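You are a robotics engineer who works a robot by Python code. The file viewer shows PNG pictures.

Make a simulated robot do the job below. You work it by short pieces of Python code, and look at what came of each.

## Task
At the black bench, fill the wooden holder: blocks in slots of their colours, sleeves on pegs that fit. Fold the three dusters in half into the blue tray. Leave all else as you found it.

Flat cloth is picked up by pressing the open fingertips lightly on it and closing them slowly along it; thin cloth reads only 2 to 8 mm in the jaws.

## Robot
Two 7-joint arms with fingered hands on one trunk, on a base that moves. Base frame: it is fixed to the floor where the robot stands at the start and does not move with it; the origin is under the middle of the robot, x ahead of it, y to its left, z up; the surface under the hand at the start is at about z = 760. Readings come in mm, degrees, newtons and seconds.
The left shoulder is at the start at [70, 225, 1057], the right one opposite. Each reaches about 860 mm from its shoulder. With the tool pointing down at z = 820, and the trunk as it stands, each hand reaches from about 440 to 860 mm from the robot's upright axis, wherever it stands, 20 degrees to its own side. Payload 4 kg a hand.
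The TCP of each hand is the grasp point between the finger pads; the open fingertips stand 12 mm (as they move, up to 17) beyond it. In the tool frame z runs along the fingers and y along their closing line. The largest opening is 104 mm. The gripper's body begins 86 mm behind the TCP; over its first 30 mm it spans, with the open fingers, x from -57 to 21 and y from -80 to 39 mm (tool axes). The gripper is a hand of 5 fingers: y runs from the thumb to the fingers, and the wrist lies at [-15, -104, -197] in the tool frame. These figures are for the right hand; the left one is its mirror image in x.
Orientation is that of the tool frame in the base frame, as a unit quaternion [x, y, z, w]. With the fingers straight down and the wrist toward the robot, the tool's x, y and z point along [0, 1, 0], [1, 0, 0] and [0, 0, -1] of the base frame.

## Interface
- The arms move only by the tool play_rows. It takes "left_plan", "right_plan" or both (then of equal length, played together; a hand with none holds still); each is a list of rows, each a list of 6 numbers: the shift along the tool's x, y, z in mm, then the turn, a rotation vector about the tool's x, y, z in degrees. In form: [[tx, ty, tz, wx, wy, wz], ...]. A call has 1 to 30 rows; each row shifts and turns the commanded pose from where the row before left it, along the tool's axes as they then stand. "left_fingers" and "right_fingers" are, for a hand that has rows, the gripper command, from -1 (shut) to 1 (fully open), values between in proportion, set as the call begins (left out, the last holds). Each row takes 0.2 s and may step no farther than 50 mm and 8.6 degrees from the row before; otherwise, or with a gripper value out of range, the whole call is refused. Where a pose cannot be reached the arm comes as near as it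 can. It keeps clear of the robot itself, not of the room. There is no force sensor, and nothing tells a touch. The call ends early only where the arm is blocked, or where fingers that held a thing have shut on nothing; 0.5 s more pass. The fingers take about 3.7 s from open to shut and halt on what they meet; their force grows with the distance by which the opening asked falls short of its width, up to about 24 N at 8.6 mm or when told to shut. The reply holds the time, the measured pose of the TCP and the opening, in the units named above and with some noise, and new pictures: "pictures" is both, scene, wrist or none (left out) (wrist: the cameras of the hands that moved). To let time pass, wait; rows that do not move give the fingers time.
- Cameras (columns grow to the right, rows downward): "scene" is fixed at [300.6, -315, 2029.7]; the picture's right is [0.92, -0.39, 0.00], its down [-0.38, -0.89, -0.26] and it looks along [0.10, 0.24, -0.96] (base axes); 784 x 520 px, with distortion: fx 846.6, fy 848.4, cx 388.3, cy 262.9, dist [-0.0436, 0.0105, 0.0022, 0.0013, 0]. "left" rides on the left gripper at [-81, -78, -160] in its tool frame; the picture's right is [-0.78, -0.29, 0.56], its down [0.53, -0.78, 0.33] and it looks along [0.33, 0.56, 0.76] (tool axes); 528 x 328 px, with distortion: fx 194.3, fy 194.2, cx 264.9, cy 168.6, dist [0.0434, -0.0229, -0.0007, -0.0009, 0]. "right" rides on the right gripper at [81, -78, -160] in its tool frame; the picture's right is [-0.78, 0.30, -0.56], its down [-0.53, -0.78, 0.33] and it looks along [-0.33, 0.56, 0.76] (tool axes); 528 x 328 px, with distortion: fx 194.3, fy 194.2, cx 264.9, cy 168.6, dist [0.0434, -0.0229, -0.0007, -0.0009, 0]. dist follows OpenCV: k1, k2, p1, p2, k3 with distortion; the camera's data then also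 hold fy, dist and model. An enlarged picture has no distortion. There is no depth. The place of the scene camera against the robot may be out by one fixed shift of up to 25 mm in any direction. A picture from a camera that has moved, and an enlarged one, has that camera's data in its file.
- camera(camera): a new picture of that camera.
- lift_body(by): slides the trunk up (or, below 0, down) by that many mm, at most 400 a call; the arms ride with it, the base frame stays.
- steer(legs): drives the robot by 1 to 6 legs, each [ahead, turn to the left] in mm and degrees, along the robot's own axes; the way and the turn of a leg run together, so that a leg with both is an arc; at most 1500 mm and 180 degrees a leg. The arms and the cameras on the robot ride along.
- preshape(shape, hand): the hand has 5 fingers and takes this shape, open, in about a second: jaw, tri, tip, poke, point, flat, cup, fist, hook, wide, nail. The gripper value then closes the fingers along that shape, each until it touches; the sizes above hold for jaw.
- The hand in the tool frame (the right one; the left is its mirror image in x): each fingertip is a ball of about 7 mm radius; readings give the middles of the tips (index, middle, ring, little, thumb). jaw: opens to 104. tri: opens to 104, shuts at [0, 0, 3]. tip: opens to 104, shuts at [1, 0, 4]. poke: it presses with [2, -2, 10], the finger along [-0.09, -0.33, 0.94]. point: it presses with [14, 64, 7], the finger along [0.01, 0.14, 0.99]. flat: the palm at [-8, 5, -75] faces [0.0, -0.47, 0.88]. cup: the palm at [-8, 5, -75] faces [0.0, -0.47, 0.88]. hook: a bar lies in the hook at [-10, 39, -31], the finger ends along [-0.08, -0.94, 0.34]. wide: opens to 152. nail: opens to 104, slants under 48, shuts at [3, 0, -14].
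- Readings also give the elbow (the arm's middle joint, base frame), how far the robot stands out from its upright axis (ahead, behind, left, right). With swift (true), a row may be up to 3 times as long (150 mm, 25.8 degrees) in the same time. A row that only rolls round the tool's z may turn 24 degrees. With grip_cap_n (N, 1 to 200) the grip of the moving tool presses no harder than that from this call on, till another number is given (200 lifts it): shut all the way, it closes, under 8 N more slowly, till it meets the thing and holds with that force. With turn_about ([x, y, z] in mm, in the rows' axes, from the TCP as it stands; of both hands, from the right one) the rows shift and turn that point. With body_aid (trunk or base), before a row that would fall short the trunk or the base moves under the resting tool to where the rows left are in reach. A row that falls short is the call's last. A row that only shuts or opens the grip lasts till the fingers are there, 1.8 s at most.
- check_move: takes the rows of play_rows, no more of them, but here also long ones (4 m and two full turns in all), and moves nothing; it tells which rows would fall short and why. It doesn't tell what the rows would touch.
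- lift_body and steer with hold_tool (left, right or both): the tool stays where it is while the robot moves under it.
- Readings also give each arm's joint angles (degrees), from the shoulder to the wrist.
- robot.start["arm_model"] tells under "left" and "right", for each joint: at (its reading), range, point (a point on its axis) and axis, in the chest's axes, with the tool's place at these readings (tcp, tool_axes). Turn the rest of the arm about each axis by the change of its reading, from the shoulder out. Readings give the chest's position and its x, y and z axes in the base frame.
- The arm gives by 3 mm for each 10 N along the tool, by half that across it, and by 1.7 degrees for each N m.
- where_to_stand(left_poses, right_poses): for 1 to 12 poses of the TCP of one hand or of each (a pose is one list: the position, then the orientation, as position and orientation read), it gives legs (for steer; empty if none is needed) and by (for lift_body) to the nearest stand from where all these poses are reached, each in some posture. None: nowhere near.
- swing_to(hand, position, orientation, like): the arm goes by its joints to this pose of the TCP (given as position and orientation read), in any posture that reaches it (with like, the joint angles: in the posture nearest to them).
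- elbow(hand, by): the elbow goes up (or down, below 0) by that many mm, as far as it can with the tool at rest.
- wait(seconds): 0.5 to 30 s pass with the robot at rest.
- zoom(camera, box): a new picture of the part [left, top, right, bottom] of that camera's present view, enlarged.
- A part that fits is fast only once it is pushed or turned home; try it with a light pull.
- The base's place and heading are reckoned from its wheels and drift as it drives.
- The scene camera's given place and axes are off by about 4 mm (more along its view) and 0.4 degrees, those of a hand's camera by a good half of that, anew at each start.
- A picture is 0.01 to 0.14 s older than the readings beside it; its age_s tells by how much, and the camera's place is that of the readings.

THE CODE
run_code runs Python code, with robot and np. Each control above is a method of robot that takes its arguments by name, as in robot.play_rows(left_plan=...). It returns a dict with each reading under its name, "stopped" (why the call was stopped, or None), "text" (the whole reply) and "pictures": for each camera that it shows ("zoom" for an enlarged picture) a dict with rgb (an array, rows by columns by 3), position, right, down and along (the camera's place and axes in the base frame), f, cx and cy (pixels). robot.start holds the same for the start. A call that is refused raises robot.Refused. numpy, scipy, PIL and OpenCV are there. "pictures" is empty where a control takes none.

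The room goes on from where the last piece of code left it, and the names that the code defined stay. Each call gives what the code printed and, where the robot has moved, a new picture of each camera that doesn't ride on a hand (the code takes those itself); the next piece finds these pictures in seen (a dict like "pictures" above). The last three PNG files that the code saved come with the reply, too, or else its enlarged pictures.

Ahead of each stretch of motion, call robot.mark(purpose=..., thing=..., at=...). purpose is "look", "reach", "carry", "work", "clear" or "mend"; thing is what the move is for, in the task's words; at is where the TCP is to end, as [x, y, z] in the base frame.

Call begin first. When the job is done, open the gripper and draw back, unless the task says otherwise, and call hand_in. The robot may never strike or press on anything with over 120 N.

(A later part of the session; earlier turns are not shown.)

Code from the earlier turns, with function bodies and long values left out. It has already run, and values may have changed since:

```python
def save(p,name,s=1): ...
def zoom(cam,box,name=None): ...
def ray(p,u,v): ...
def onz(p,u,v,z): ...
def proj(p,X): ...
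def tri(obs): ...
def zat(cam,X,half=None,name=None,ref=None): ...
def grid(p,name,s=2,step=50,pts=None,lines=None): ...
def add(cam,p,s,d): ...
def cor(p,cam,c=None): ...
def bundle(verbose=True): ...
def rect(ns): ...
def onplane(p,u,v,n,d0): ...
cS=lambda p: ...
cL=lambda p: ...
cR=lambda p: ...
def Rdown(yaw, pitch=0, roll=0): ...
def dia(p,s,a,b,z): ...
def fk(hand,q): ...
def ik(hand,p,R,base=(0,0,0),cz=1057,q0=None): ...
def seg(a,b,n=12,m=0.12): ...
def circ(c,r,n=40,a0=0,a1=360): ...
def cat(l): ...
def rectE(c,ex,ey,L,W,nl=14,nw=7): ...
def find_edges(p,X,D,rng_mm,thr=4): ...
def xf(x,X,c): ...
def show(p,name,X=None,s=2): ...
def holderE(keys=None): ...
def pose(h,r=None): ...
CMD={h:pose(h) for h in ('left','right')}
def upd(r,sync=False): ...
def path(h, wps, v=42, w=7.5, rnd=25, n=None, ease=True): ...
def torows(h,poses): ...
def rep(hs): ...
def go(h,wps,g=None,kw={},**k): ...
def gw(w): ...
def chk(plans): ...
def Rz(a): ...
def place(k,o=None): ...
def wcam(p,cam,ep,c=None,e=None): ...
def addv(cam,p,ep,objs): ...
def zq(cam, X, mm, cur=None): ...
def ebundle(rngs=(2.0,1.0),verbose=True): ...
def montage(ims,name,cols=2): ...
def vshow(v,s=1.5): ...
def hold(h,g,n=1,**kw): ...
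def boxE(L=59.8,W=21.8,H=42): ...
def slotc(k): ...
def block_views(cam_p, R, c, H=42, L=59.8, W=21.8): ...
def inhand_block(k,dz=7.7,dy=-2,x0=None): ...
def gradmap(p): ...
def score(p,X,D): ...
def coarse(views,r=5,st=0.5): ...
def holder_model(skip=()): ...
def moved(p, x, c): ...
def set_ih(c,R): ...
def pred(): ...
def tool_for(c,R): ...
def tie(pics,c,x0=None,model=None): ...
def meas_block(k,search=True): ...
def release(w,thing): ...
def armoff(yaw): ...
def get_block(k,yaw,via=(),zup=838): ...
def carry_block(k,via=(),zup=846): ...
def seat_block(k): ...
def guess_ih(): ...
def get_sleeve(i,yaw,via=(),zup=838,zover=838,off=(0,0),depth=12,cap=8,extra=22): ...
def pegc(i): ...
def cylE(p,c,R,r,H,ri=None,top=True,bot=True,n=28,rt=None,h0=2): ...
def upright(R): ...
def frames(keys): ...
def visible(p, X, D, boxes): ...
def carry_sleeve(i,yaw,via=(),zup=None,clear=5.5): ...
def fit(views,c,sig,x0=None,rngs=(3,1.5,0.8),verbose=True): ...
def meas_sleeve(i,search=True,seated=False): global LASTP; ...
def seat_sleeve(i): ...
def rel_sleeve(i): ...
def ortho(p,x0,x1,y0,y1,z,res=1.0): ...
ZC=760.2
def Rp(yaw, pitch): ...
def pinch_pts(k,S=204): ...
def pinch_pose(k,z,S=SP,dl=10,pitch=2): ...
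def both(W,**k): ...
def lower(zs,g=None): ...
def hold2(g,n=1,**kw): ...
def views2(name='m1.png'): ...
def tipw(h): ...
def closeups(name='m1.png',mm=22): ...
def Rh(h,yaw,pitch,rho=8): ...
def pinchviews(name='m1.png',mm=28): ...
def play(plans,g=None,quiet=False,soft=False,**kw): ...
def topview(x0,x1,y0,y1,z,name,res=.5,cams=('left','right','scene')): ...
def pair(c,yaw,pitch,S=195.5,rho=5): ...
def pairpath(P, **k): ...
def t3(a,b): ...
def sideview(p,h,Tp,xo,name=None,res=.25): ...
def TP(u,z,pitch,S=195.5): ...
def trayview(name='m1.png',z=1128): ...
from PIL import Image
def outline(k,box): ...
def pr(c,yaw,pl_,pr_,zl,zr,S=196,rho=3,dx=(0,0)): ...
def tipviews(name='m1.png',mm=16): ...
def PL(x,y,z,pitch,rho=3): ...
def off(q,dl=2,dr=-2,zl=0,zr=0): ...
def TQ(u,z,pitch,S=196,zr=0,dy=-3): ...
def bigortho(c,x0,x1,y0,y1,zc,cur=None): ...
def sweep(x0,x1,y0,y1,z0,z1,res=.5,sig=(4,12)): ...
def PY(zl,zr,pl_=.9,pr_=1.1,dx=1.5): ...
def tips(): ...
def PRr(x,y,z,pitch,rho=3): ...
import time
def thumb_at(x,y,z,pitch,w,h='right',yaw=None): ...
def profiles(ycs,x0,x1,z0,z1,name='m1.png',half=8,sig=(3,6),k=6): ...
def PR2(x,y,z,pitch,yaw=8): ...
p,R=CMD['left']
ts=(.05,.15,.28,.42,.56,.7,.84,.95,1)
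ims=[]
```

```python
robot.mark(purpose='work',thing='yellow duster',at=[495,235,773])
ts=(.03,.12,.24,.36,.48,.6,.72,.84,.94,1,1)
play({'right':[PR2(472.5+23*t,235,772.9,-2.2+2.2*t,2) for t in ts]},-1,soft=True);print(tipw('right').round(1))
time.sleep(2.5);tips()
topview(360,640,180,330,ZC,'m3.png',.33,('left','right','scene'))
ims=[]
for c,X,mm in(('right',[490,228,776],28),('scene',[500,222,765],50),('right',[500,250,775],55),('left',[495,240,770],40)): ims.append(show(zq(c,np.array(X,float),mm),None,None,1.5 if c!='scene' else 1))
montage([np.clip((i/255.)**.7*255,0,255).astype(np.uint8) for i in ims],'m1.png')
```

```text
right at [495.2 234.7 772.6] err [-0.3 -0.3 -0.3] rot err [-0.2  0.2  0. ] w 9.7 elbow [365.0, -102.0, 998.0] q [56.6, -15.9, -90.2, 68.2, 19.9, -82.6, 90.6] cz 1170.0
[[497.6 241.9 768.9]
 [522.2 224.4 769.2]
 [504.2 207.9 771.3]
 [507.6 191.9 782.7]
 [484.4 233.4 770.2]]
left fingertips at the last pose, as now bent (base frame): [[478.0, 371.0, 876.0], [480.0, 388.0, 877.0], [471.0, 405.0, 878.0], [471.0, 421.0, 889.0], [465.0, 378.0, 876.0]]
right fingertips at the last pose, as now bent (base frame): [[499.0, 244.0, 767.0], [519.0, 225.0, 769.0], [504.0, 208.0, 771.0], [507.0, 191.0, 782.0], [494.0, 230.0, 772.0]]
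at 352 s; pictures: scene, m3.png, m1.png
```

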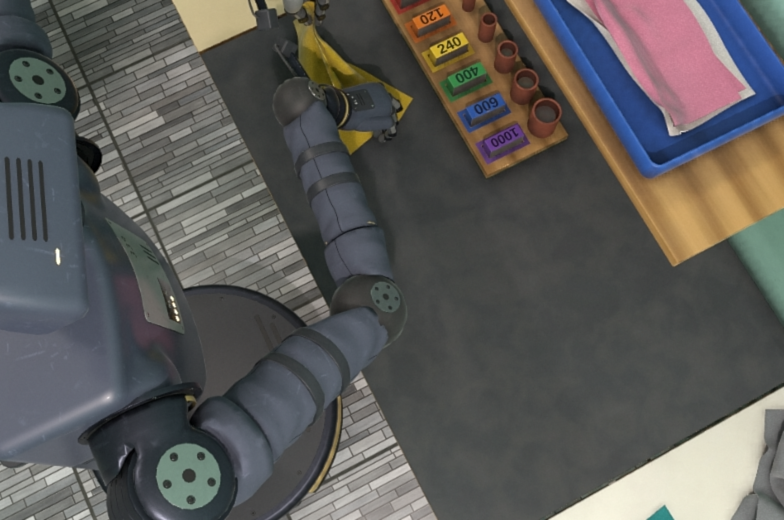

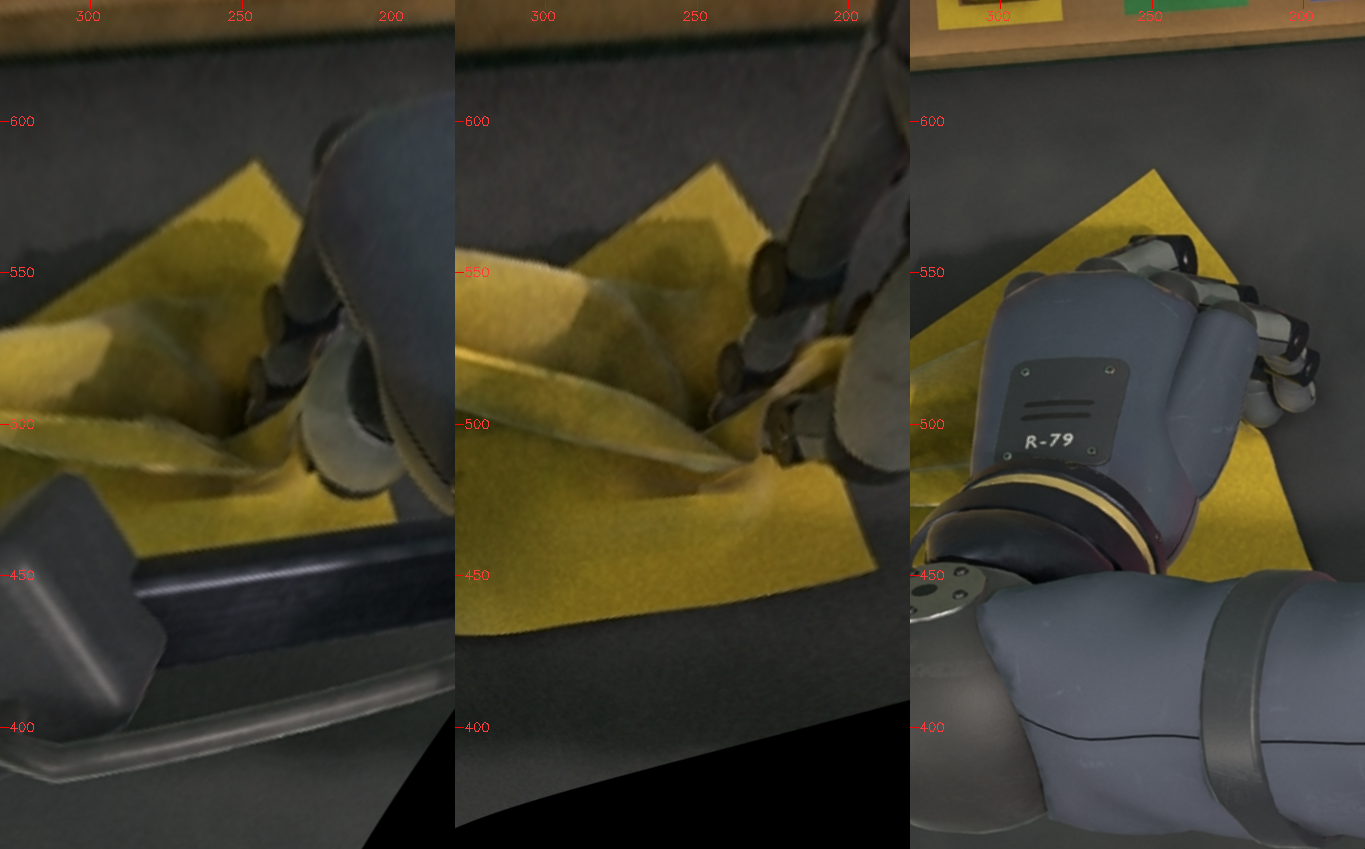

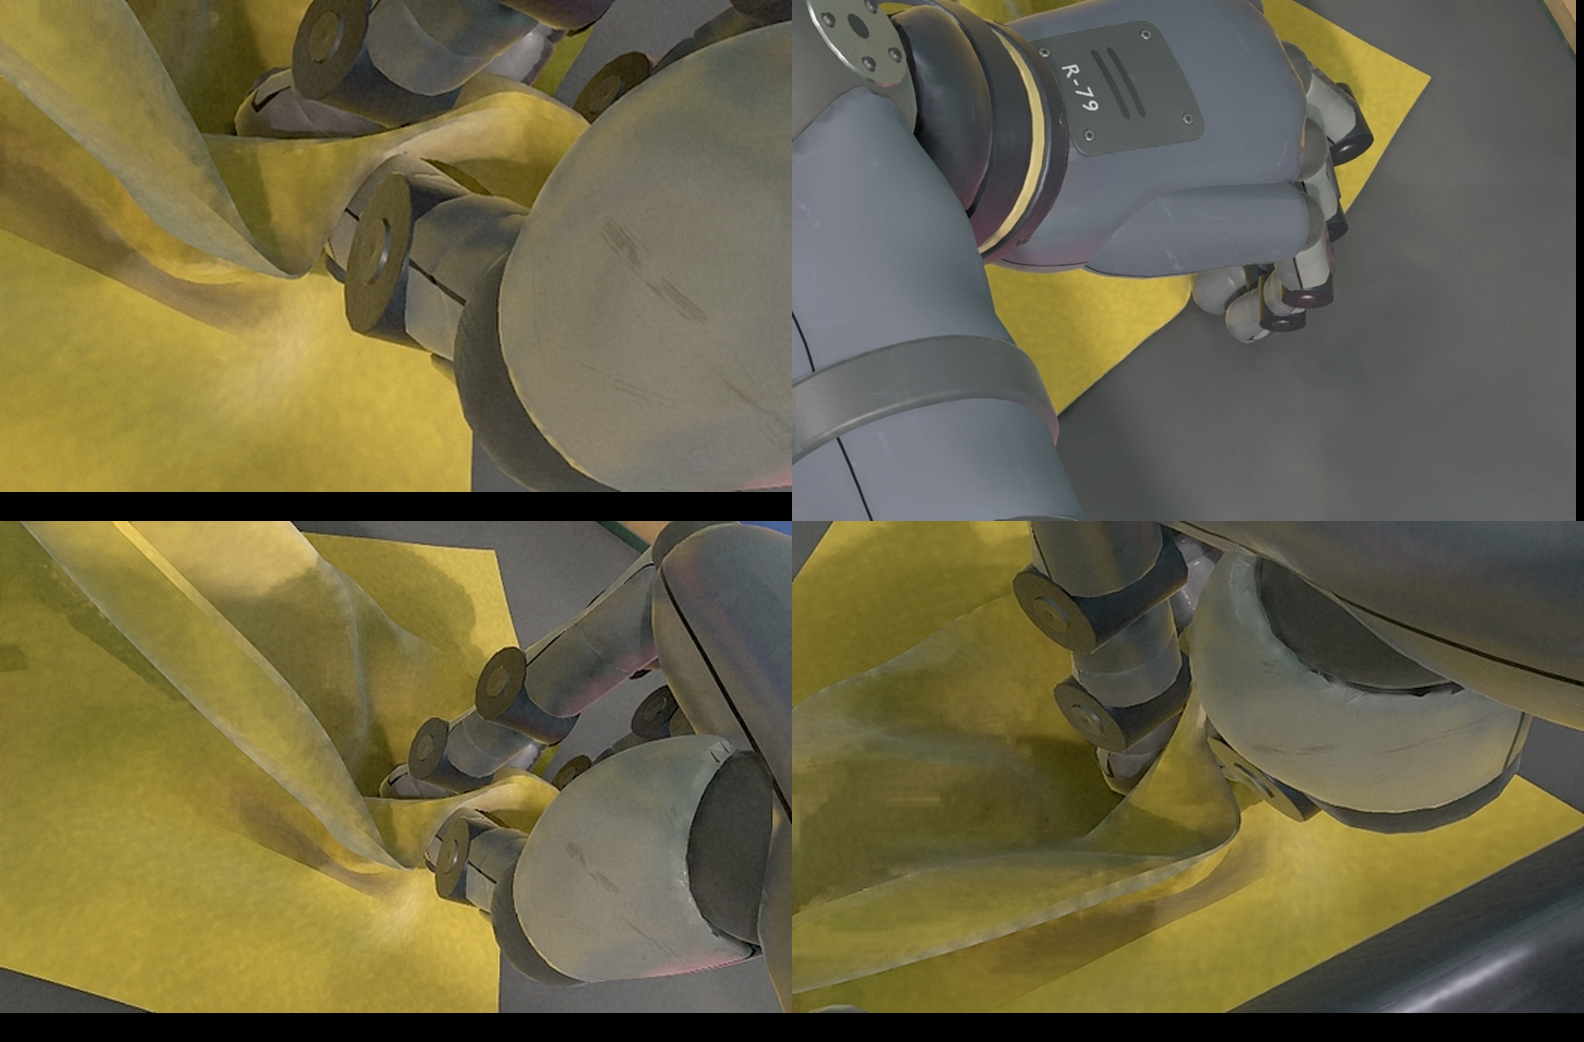

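```python
robot.mark(purpose='mend',thing='yellow duster',at=[479,235,771])
ts=(.04,.15,.3,.45,.6,.75,.9,1);p,R=CMD['left']
play({'right':[PR2(495.5-17*t,235+2*t,771.2-.5*t,.8+1.0*t,2) for t in ts],'left':[(p+np.array([42,-2,0])*t,R) for t in ts]},{'right':gw(40),'left':-1},soft=True);print(tipw('right').round(1))
time.sleep(1.5);tips()
def look4():
    topview(360,640,180,330,ZC,'m3.png',.33,('left','right','scene'))
    ims=[];X=pose('right')[0]
    for c,d,mm in(('right',[0,-4,4],32),('scene',[5,-12,-6],50),('right',[5,18,4],60),('left',[0,5,0],42)): ims.append(show(zq(c,X+d,mm),None,None,1.5 if c!='scene' else 1))
    montage([np.clip((i/255.)**.7*255,0,255).astype(np.uint8) for i in ims],'m1.png')
look4()
```

```text
right at [480.6 236.2 771.4] err [ 2.1 -0.8  0.7] rot err [-0.2  0.  -0.1] w 31.5 elbow [362.0, -101.0, 996.0] q [56.0, -16.2, -92.6, 70.5, 17.8, -84.4, 93.8] cz 1171.2
left at [515.9 374.9 879.3] err [-0.2 -0.3 -0.7] rot err [0. 0. 0.] w 0.0 elbow [140.0, 547.0, 1121.0] q [47.0, 78.3, -60.9, 116.6, 49.6, -52.0, 51.3] cz 1171.2
[[503.5 243.  769.7]
 [505.1 226.4 769. ]
 [501.7 210.1 770.6]
 [504.8 192.3 782.2]
 [468.9 236.4 771.5]]
left fingertips at the last pose, as now bent (base frame): [[520.0, 369.0, 876.0], [522.0, 387.0, 877.0], [513.0, 403.0, 878.0], [513.0, 419.0, 889.0], [507.0, 376.0, 876.0]]
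right fingertips at the last pose, as now bent (base frame): [[503.0, 244.0, 767.0], [502.0, 227.0, 766.0], [499.0, 210.0, 769.0], [502.0, 194.0, 780.0], [464.0, 237.0, 768.0]]
at 354 s; pictures: scene, m3.png, m1.png
```

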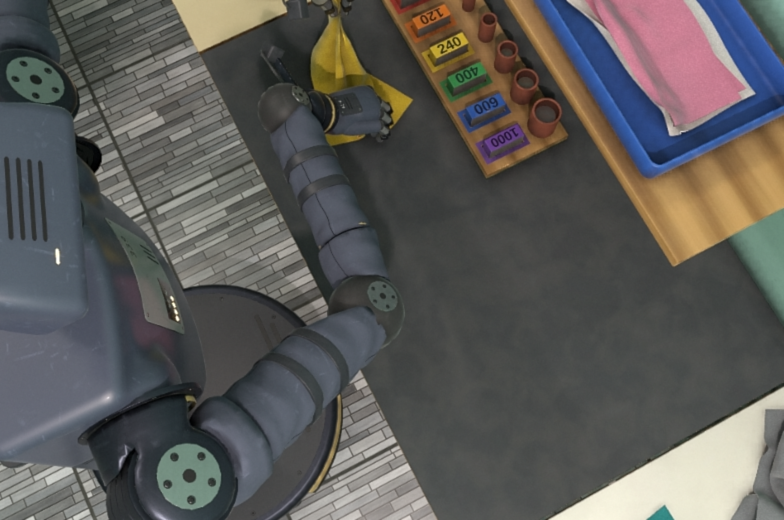

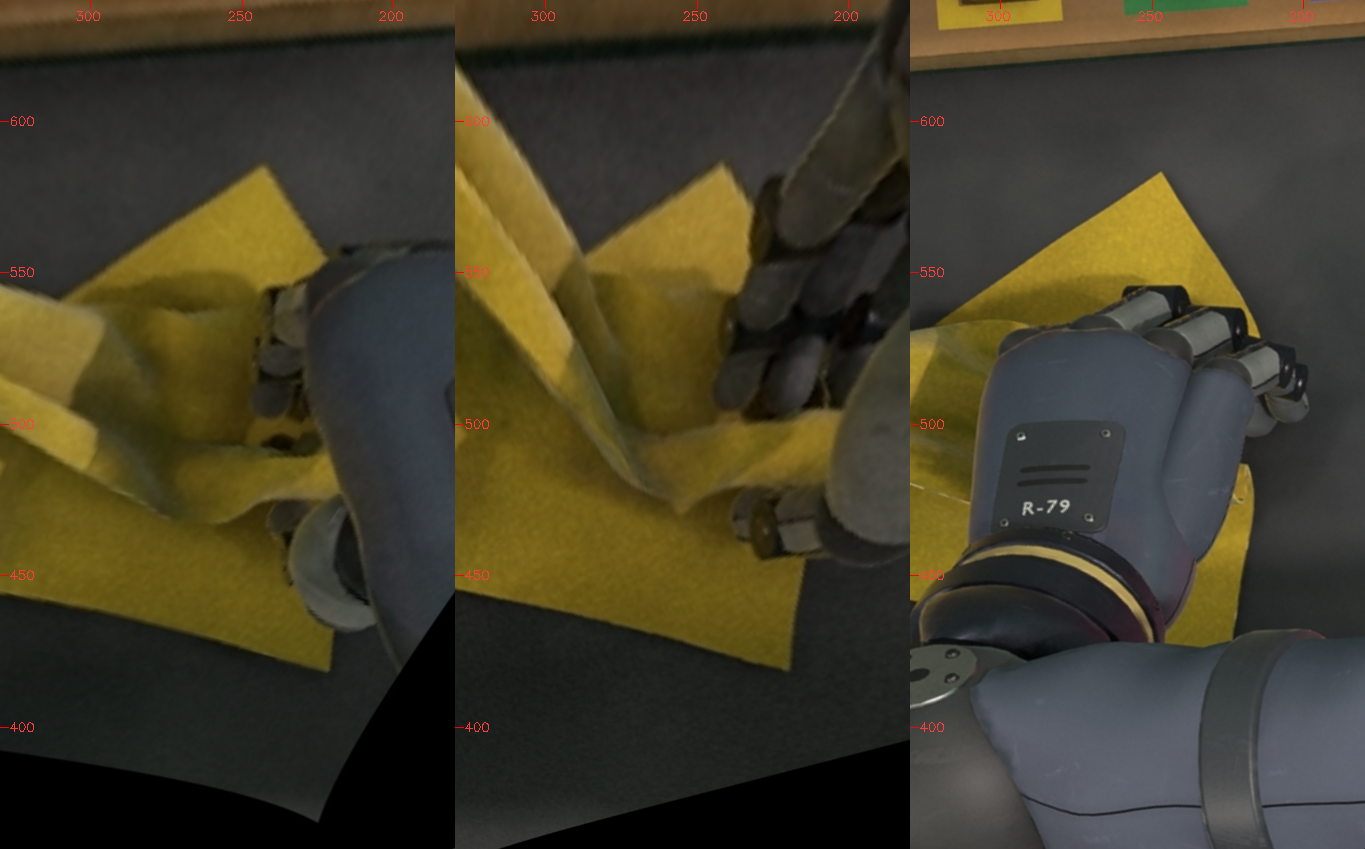

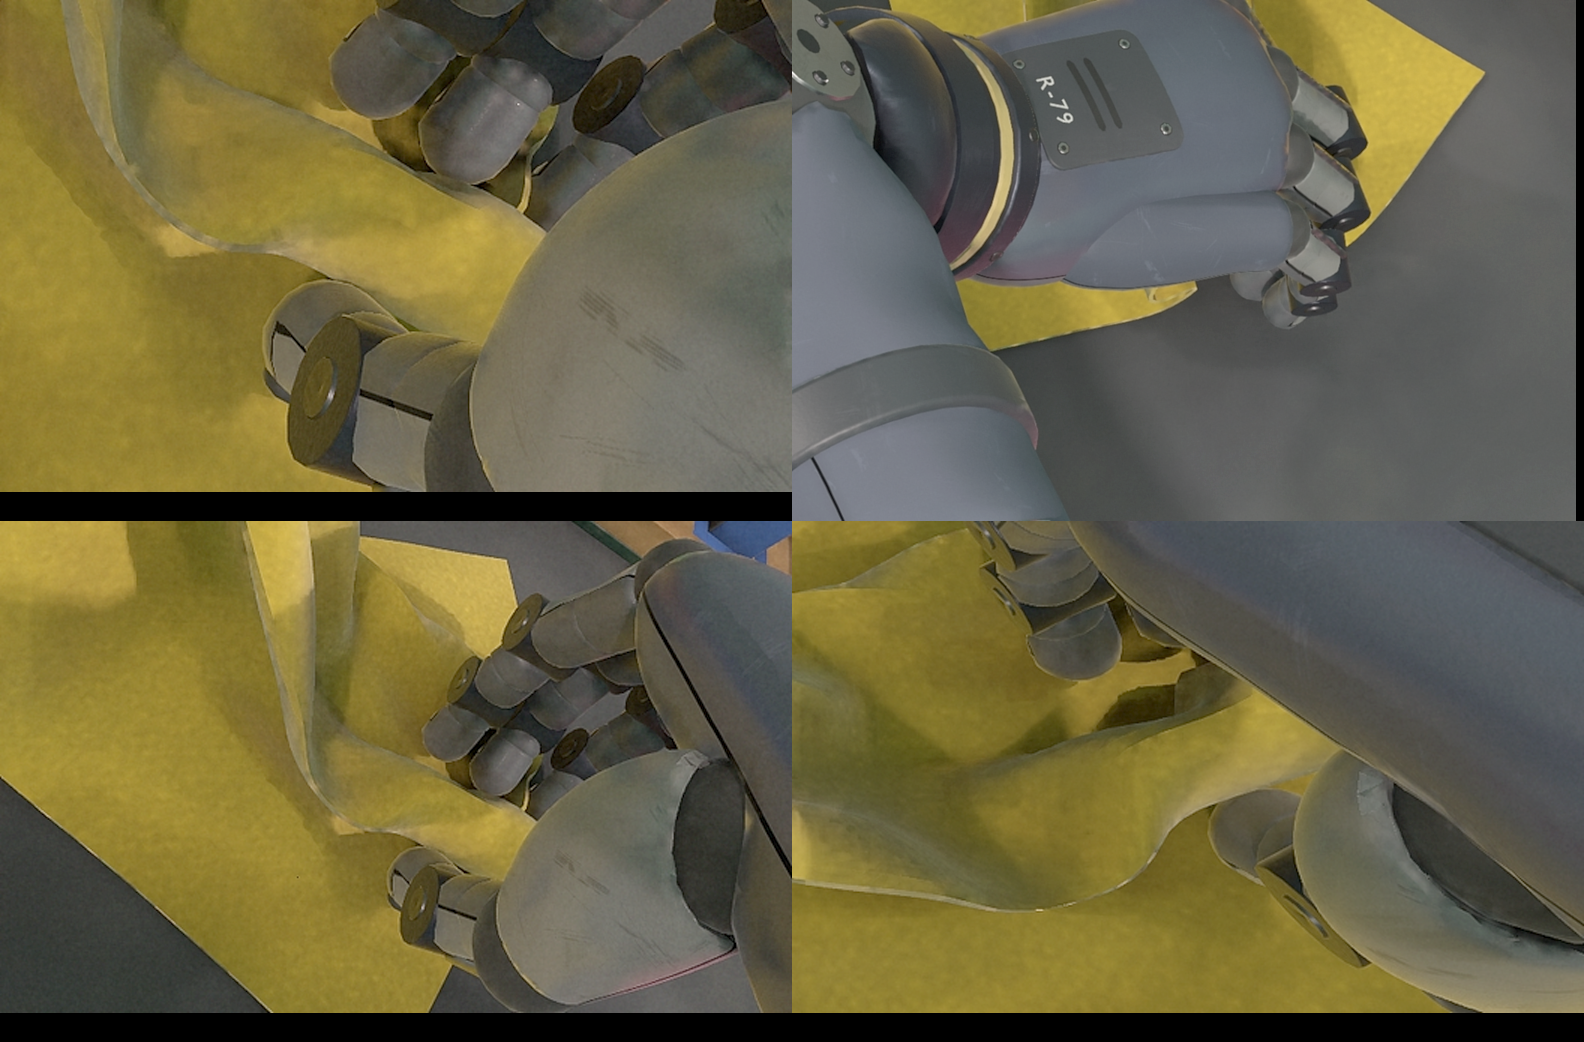

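```python
ts=np.array([.02,.08,.17,.27,.37,.47,.57,.67,.77,.87,.95,1]);p,R=CMD['left']
play({'right':[PR2(478.5-24*t,237+2*t,770.6,1.8-.5*t,2+2*t) for t in ts],'left':[(p+np.array([-22,0,0])*t,R) for t in ts]},{'right':gw(80),'left':-1},soft=True);print(tipw('right').round(1))
time.sleep(2);tips();look4()
```

```text
right at [456.7 238.3 772.4] err [ 2.2 -0.7  1.8] rot err [-0.2 -0.  -0.1] w 51.1 elbow [353.0, -104.0, 983.0] q [52.9, -15.7, -91.1, 74.4, 14.8, -86.9, 91.9] cz 1171.3
left at [493.5 375.4 879.8] err [-0.6  0.2 -0.2] rot err [0. 0. 0.] w 0.0 elbow [123.0, 551.0, 1134.0] q [45.2, 82.2, -61.2, 120.6, 48.3, -50.4, 54.0] cz 1171.3
[[487.5 245.9 769.2]
 [494.3 230.3 768. ]
 [486.7 213.6 771.2]
 [488.9 196.7 783. ]
 [426.6 236.5 770.2]]
left fingertips at the last pose, as now bent (base frame): [[497.0, 369.0, 876.0], [500.0, 387.0, 877.0], [490.0, 403.0, 878.0], [491.0, 419.0, 889.0], [485.0, 376.0, 876.0]]
right fingertips at the last pose, as now bent (base frame): [[486.0, 247.0, 767.0], [492.0, 231.0, 766.0], [483.0, 214.0, 769.0], [486.0, 197.0, 780.0], [425.0, 237.0, 767.0]]
at 358 s; pictures: scene, m3.png, m1.png
```

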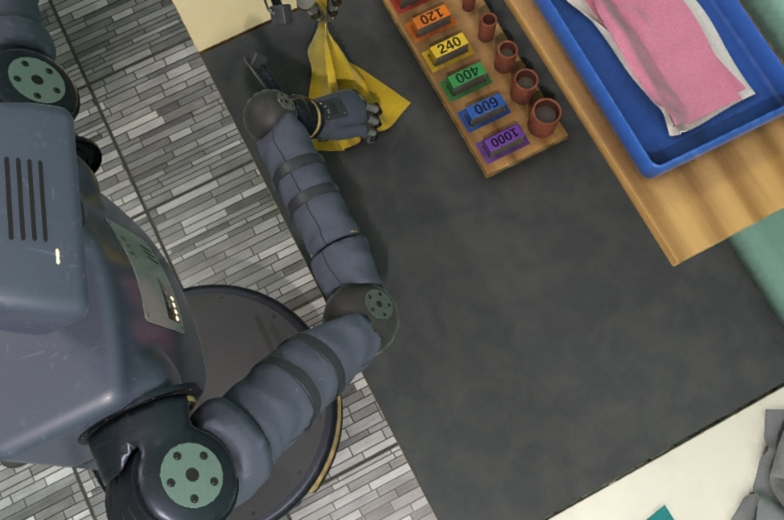

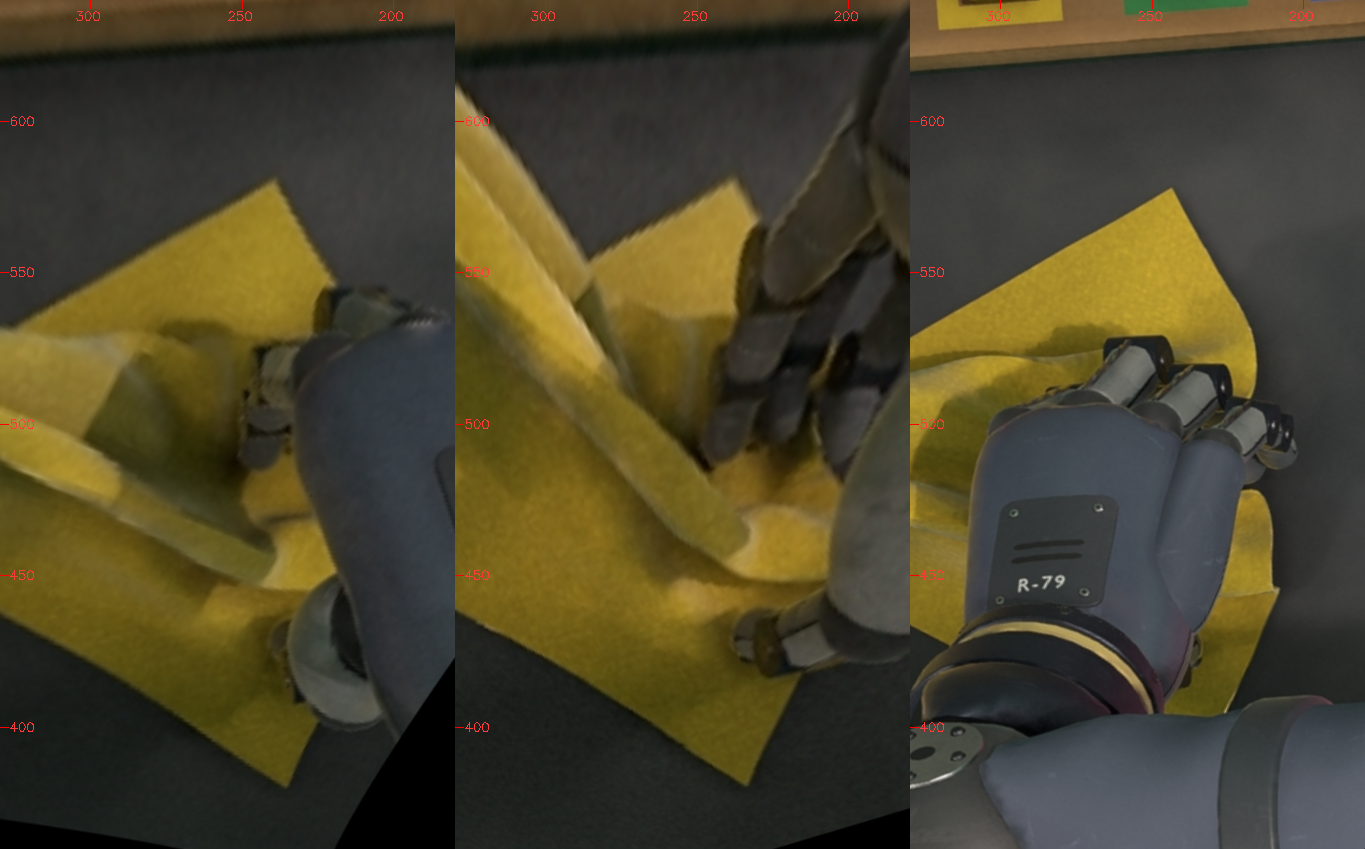

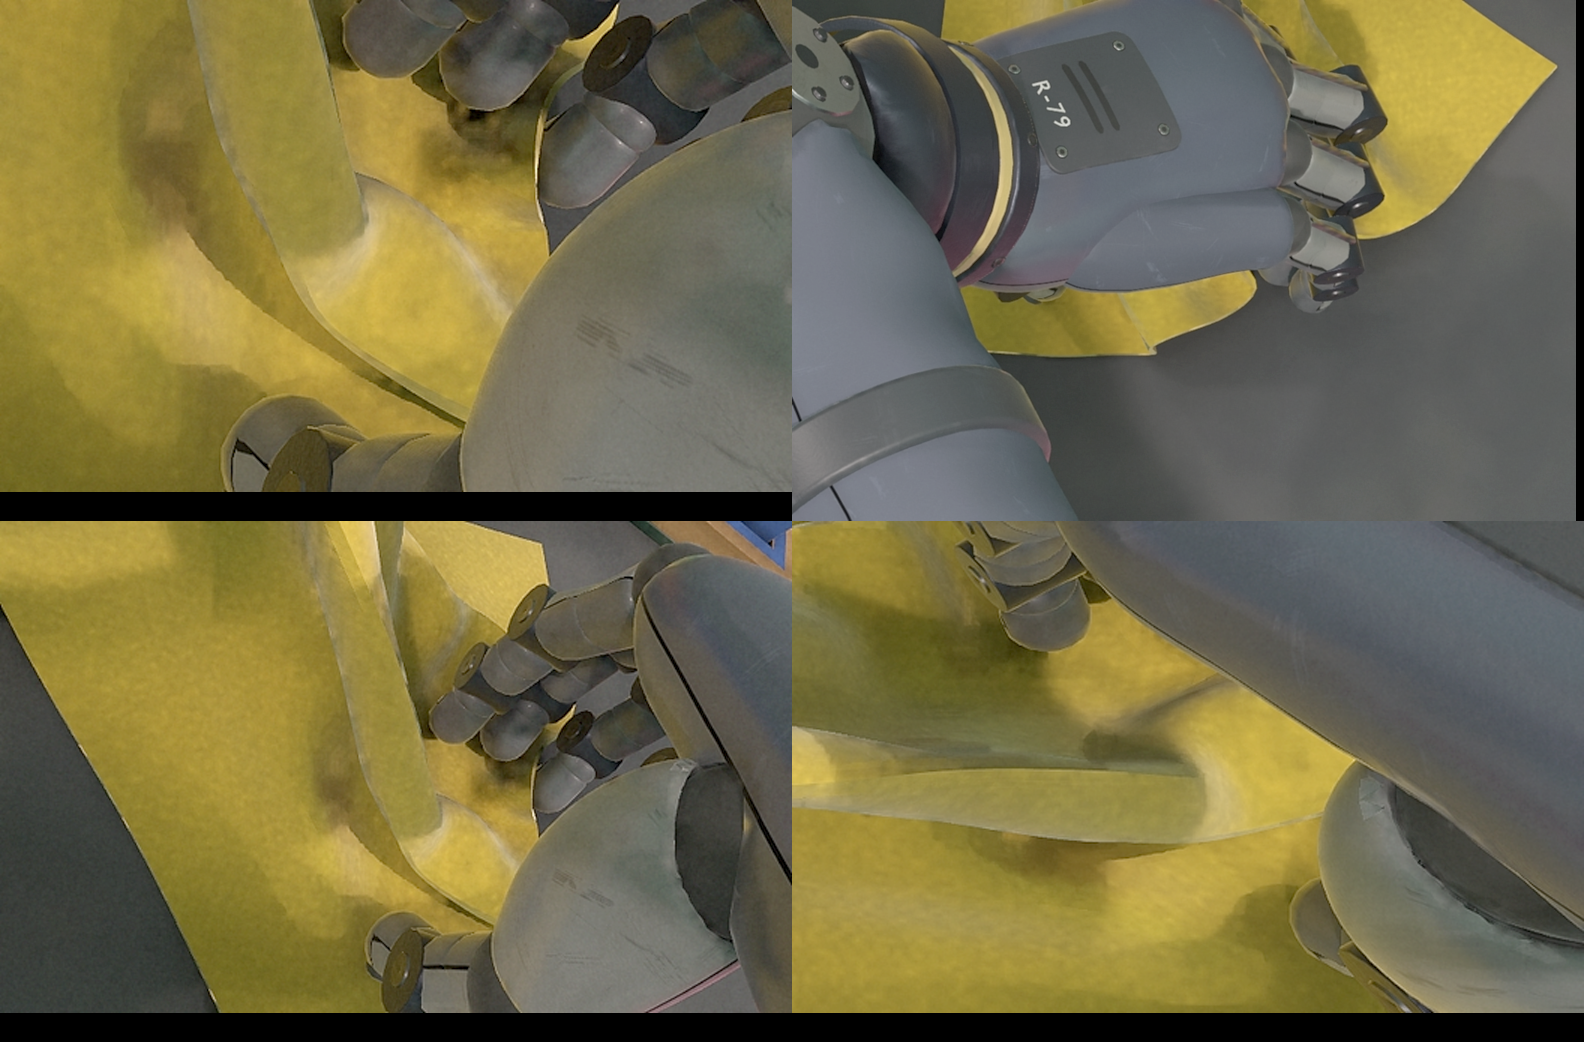

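```python
tips()
look4()
```

```text
left fingertips at the last pose, as now bent (base frame): [[497.0, 369.0, 876.0], [500.0, 387.0, 877.0], [490.0, 403.0, 878.0], [491.0, 419.0, 889.0], [485.0, 376.0, 876.0]]
right fingertips at the last pose, as now bent (base frame): [[486.0, 247.0, 767.0], [492.0, 231.0, 766.0], [483.0, 214.0, 769.0], [486.0, 197.0, 780.0], [425.0, 237.0, 767.0]]
at 358 s; pictures: scene, m3.png, m1.png
```

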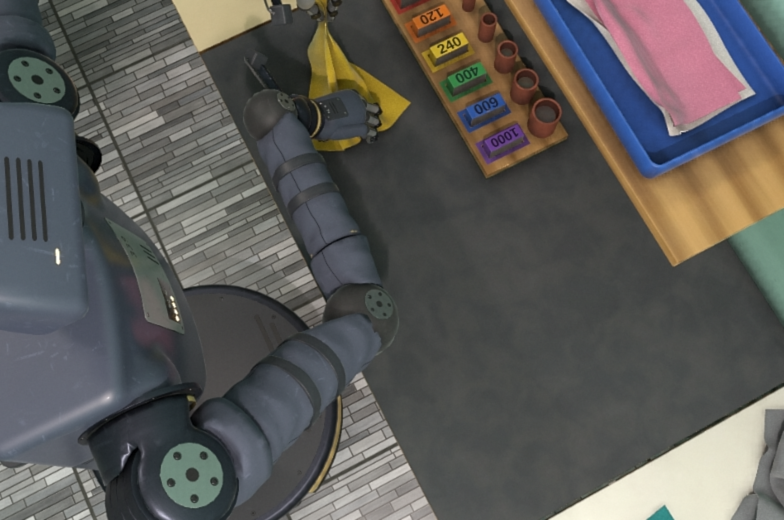

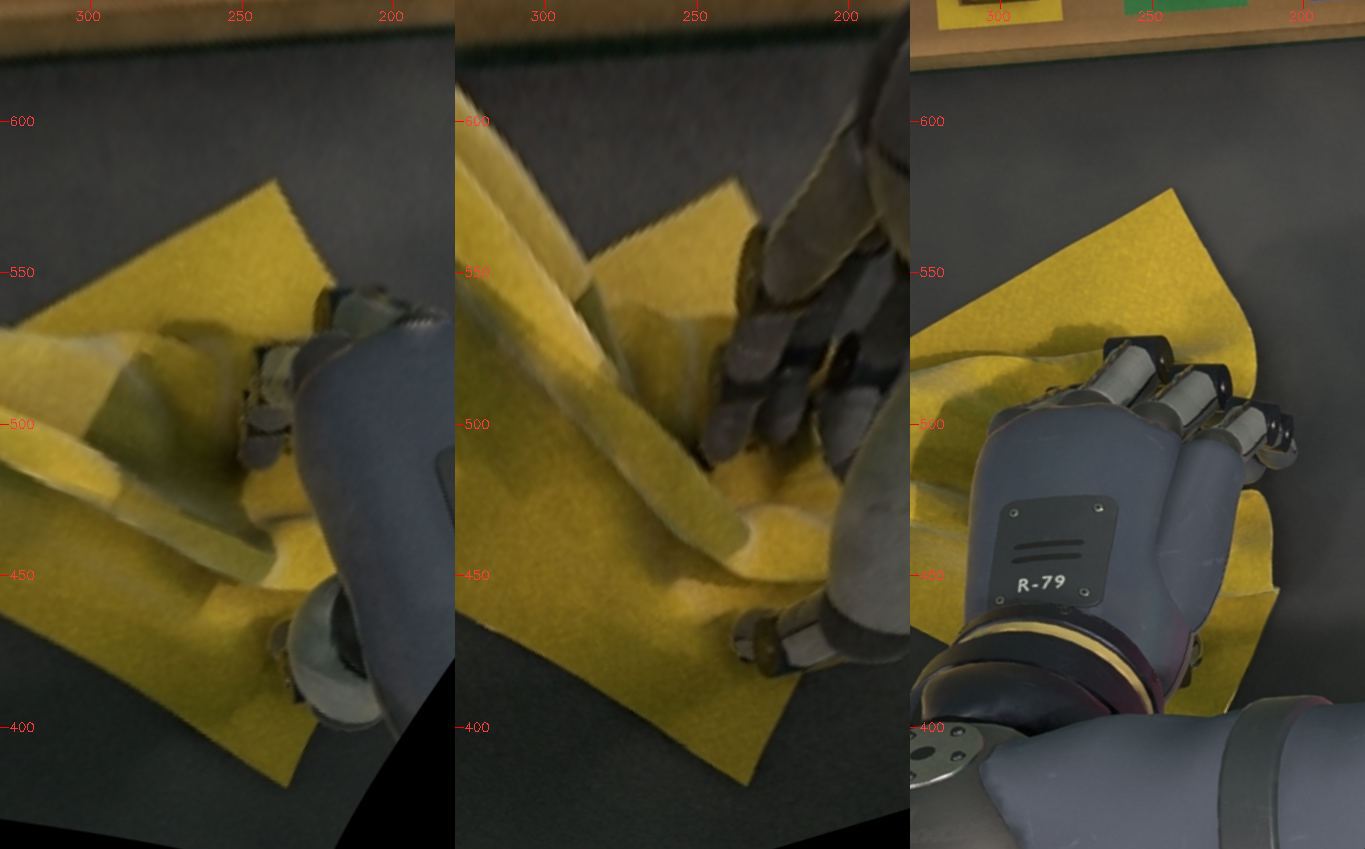

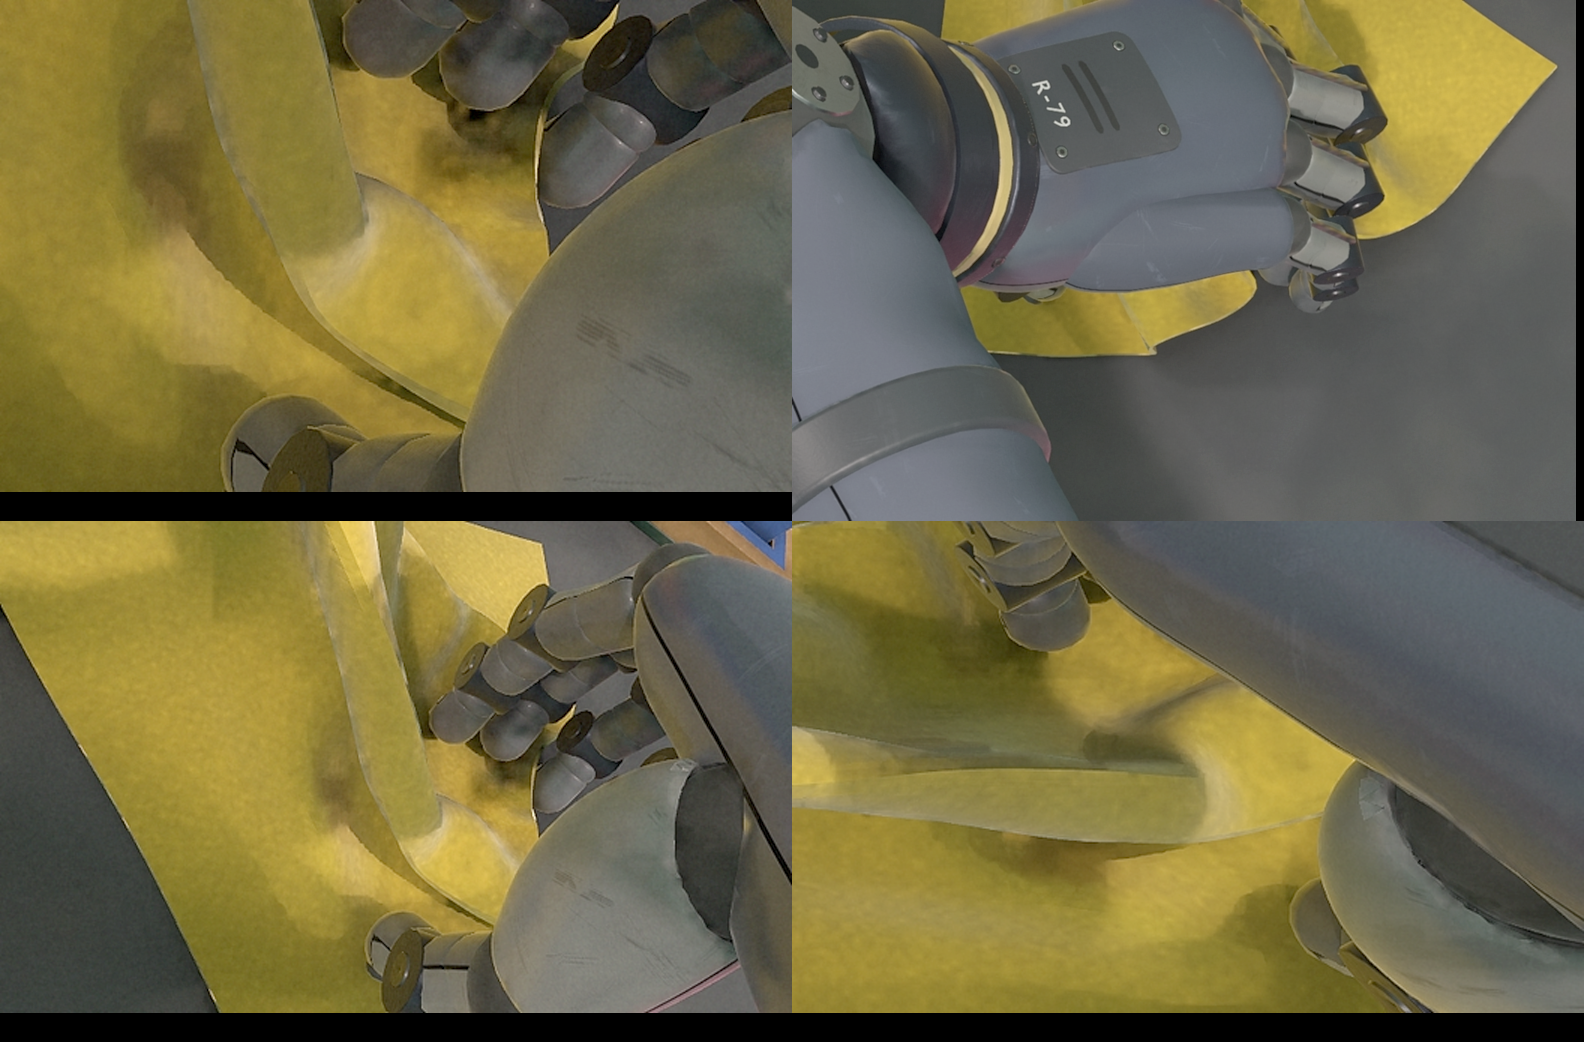

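```python
pR=zq('right',np.array([465,232,768.]),40);pL=zq('left',np.array([465,232,768.]),45);pS=zq('scene',np.array([480,220,765.]),60)
montage([np.clip((show(p,None,None,1.5)/255.)**.7*255,0,255).astype(np.uint8) for p in (pR,pL)],'m1.png')
Image.fromarray(np.clip((show(pS,None,None,1.5)/255.)**.7*255,0,255).astype(np.uint8)).save('m2.png')
print(pR['rgb'].shape,pL['rgb'].shape,pS['rgb'].shape,pR['position'],pL['position'])
```

```text
(328, 528, 3) (328, 528, 3) (521, 784, 3) [369.9 304.9 933.9] [ 417.5  296.2 1041.3]
at 358 s; pictures: m1.png, m2.png
```

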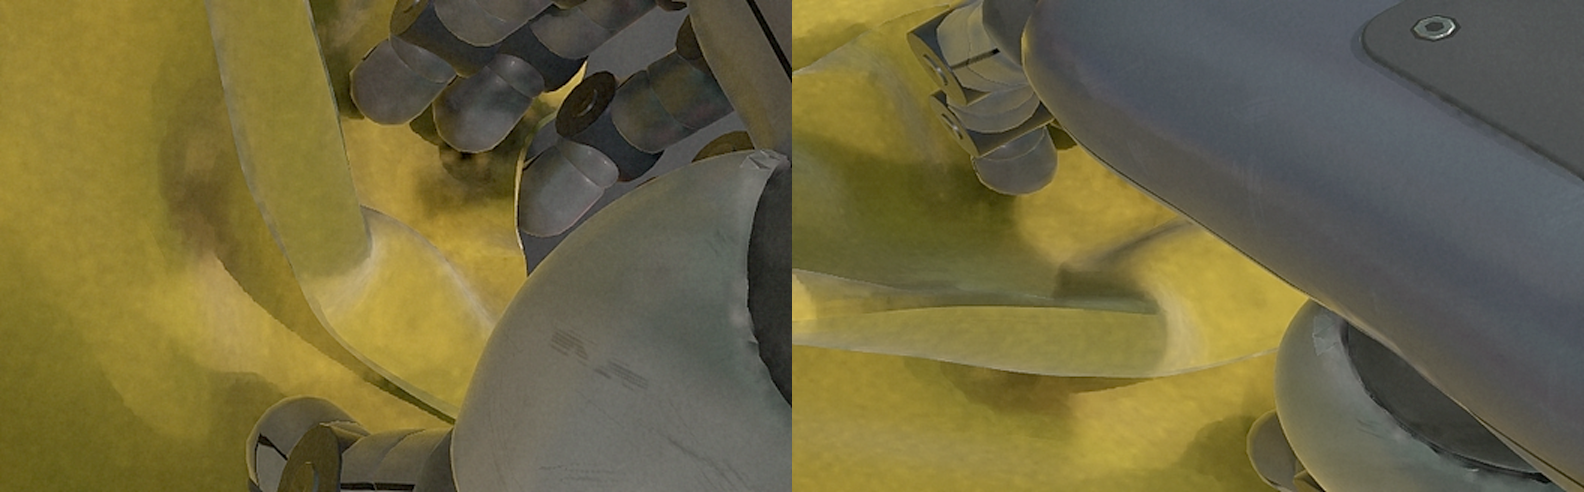

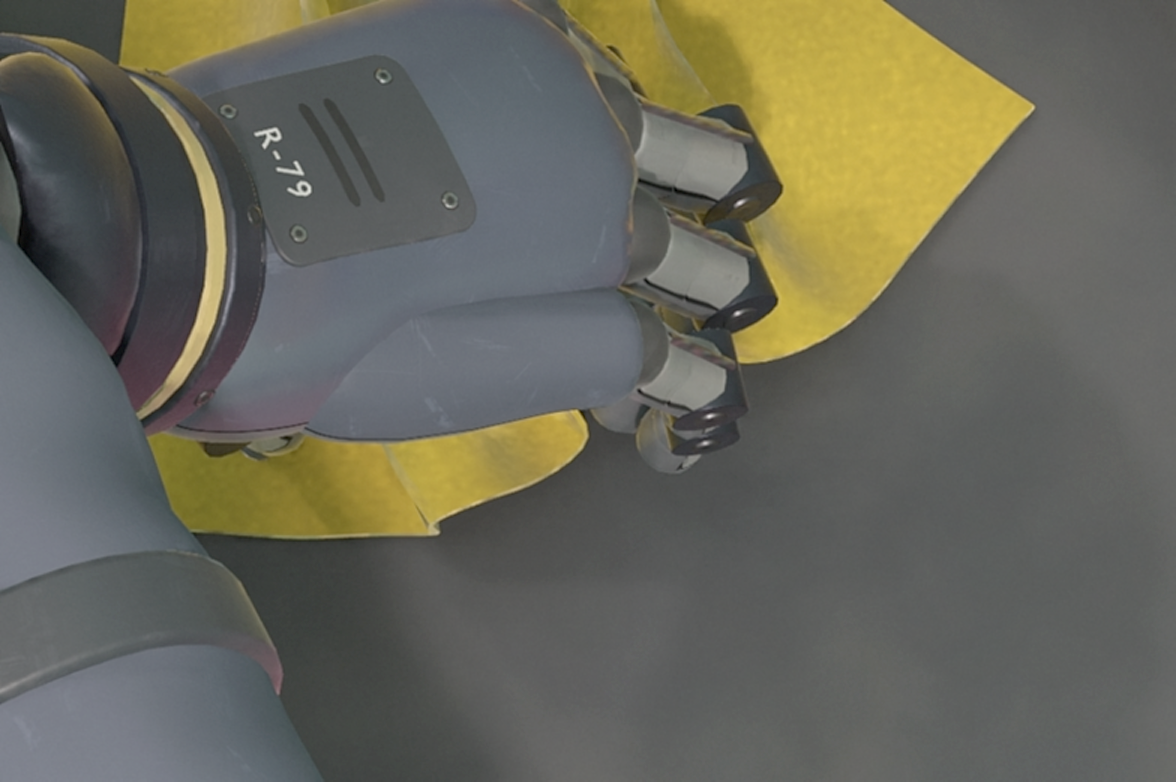

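```python
tips()
print(pose('left')[0], pose('right')[0])
f=lambda a:(a+.5)/1.5-.5
for nm,a,b in (('kink back',(368,232),(363,313)),('kink front',(312,305),(376,374)),('near bump',(213,255),(280,392)),('band back corner',(362,207),(275,290))):
    print(nm,tri([(cR(pR),f(a[0]),f(a[1])),(cL(pL),f(b[0]),f(b[1]))]))
def onz(p,u,v,z):
    o,d=ray(p,u,v);return o+d*(z-o[2])/d[2]
for z in (761,770,778):
    print(z,[onz(cS(pS),f(u),f(v),z)[:2].round(0).tolist() for u,v in ((200,532),(435,535),(442,520),(520,488),(588,435),(585,412),(745,362),(850,325),(1033,107),(388,447))])
profiles([228,236,246,258],420,500,755,800,half=6)
```

```text
left fingertips at the last pose, as now bent (base frame): [[497.0, 369.0, 876.0], [500.0, 387.0, 877.0], [490.0, 403.0, 878.0], [491.0, 419.0, 889.0], [485.0, 376.0, 876.0]]
right fingertips at the last pose, as now bent (base frame): [[486.0, 247.0, 767.0], [492.0, 231.0, 766.0], [483.0, 214.0, 769.0], [486.0, 197.0, 780.0], [425.0, 237.0, 767.0]]
[493.5 375.4 879.8] [456.7 238.3 772.4]
kink back (array([452.3, 245.6, 789. ]), [0.1, 0.1])
kink front (array([443.5, 246.4, 779.4]), [1.3, 1.3])
near bump (array([446.8, 259.1, 767.9]), [0.9, 0.9])
band back corner (array([458.6, 250.4, 786.1]), [4.1, 4.1])
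761 [[407.0, 225.0], [445.0, 208.0], [448.0, 210.0], [463.0, 210.0], [478.0, 215.0], [479.0, 219.0], [510.0, 217.0], [530.0, 216.0], [578.0, 243.0], [444.0, 227.0]]
770 [[406.0, 221.0], [444.0, 204.0], [447.0, 206.0], [462.0, 206.0], [477.0, 211.0], [478.0, 215.0], [508.0, 213.0], [528.0, 213.0], [576.0, 239.0], [443.0, 223.0]]
778 [[405.0, 217.0], [443.0, 201.0], [446.0, 203.0], [461.0, 203.0], [476.0, 208.0], [477.0, 212.0], [507.0, 210.0], [527.0, 209.0], [574.0, 236.0], [442.0, 220.0]]
at 358 s; pictures: scene, m1.png
```

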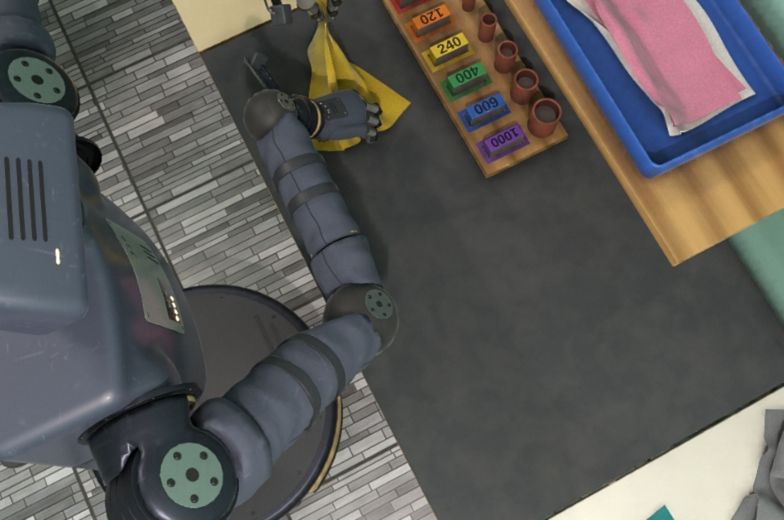

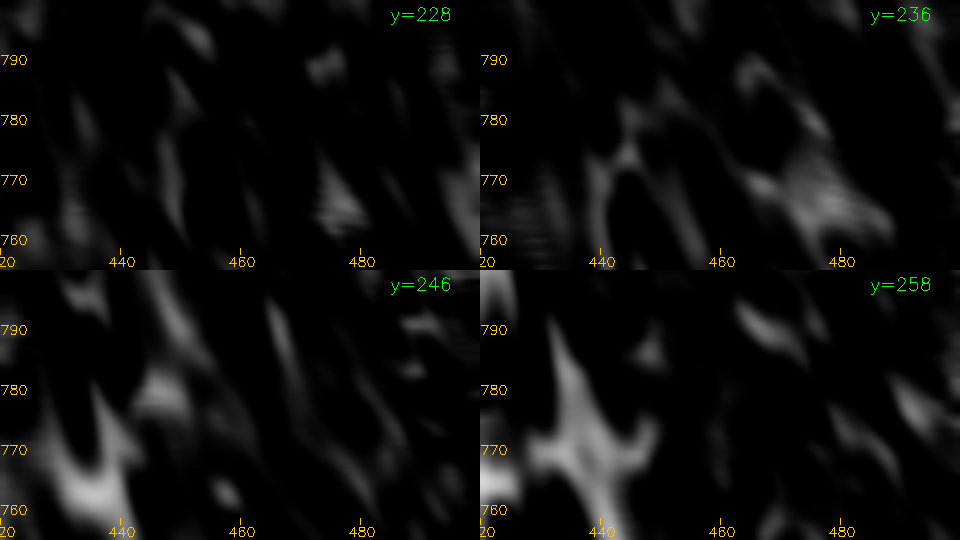

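```python
robot.mark(purpose='mend',thing='yellow duster',at=[467,243,777])
CMD['right']=PR2(454.5,239,770.6,1.3,4)
pl={'right':path('right',[(*PR2(455.5,239.5,782,-2,4),7),(*PR2(461,241.5,790,-6,4),7),(*PR2(467,243,789,-7,4),7)],v=7,w=3,rnd=3)}
chk(pl)
play(pl,g=gw(50))
time.sleep(1);tips();look4()
```

```text
every row is in reach
right fingertips at the last pose, as now bent (base frame): [[498.0, 251.0, 781.0], [504.0, 235.0, 779.0], [495.0, 218.0, 783.0], [500.0, 201.0, 794.0], [437.0, 241.0, 790.0]]
right at [467.1 242.9 788.4] err [ 0.1 -0.1 -0.6] rot err [-0.   0.2  0. ] w 49.8 elbow [367.0, -98.0, 1005.0] q [57.5, -16.8, -87.3, 70.0, 27.1, -85.4, 87.1] cz 1170.8
left fingertips at the last pose, as now bent (base frame): [[497.0, 369.0, 876.0], [500.0, 387.0, 877.0], [490.0, 403.0, 878.0], [491.0, 419.0, 889.0], [485.0, 376.0, 876.0]]
right fingertips at the last pose, as now bent (base frame): [[498.0, 251.0, 781.0], [500.0, 234.0, 780.0], [501.0, 218.0, 783.0], [505.0, 202.0, 794.0], [434.0, 241.0, 789.0]]
at 359 s; pictures: scene, m3.png, m1.png
```

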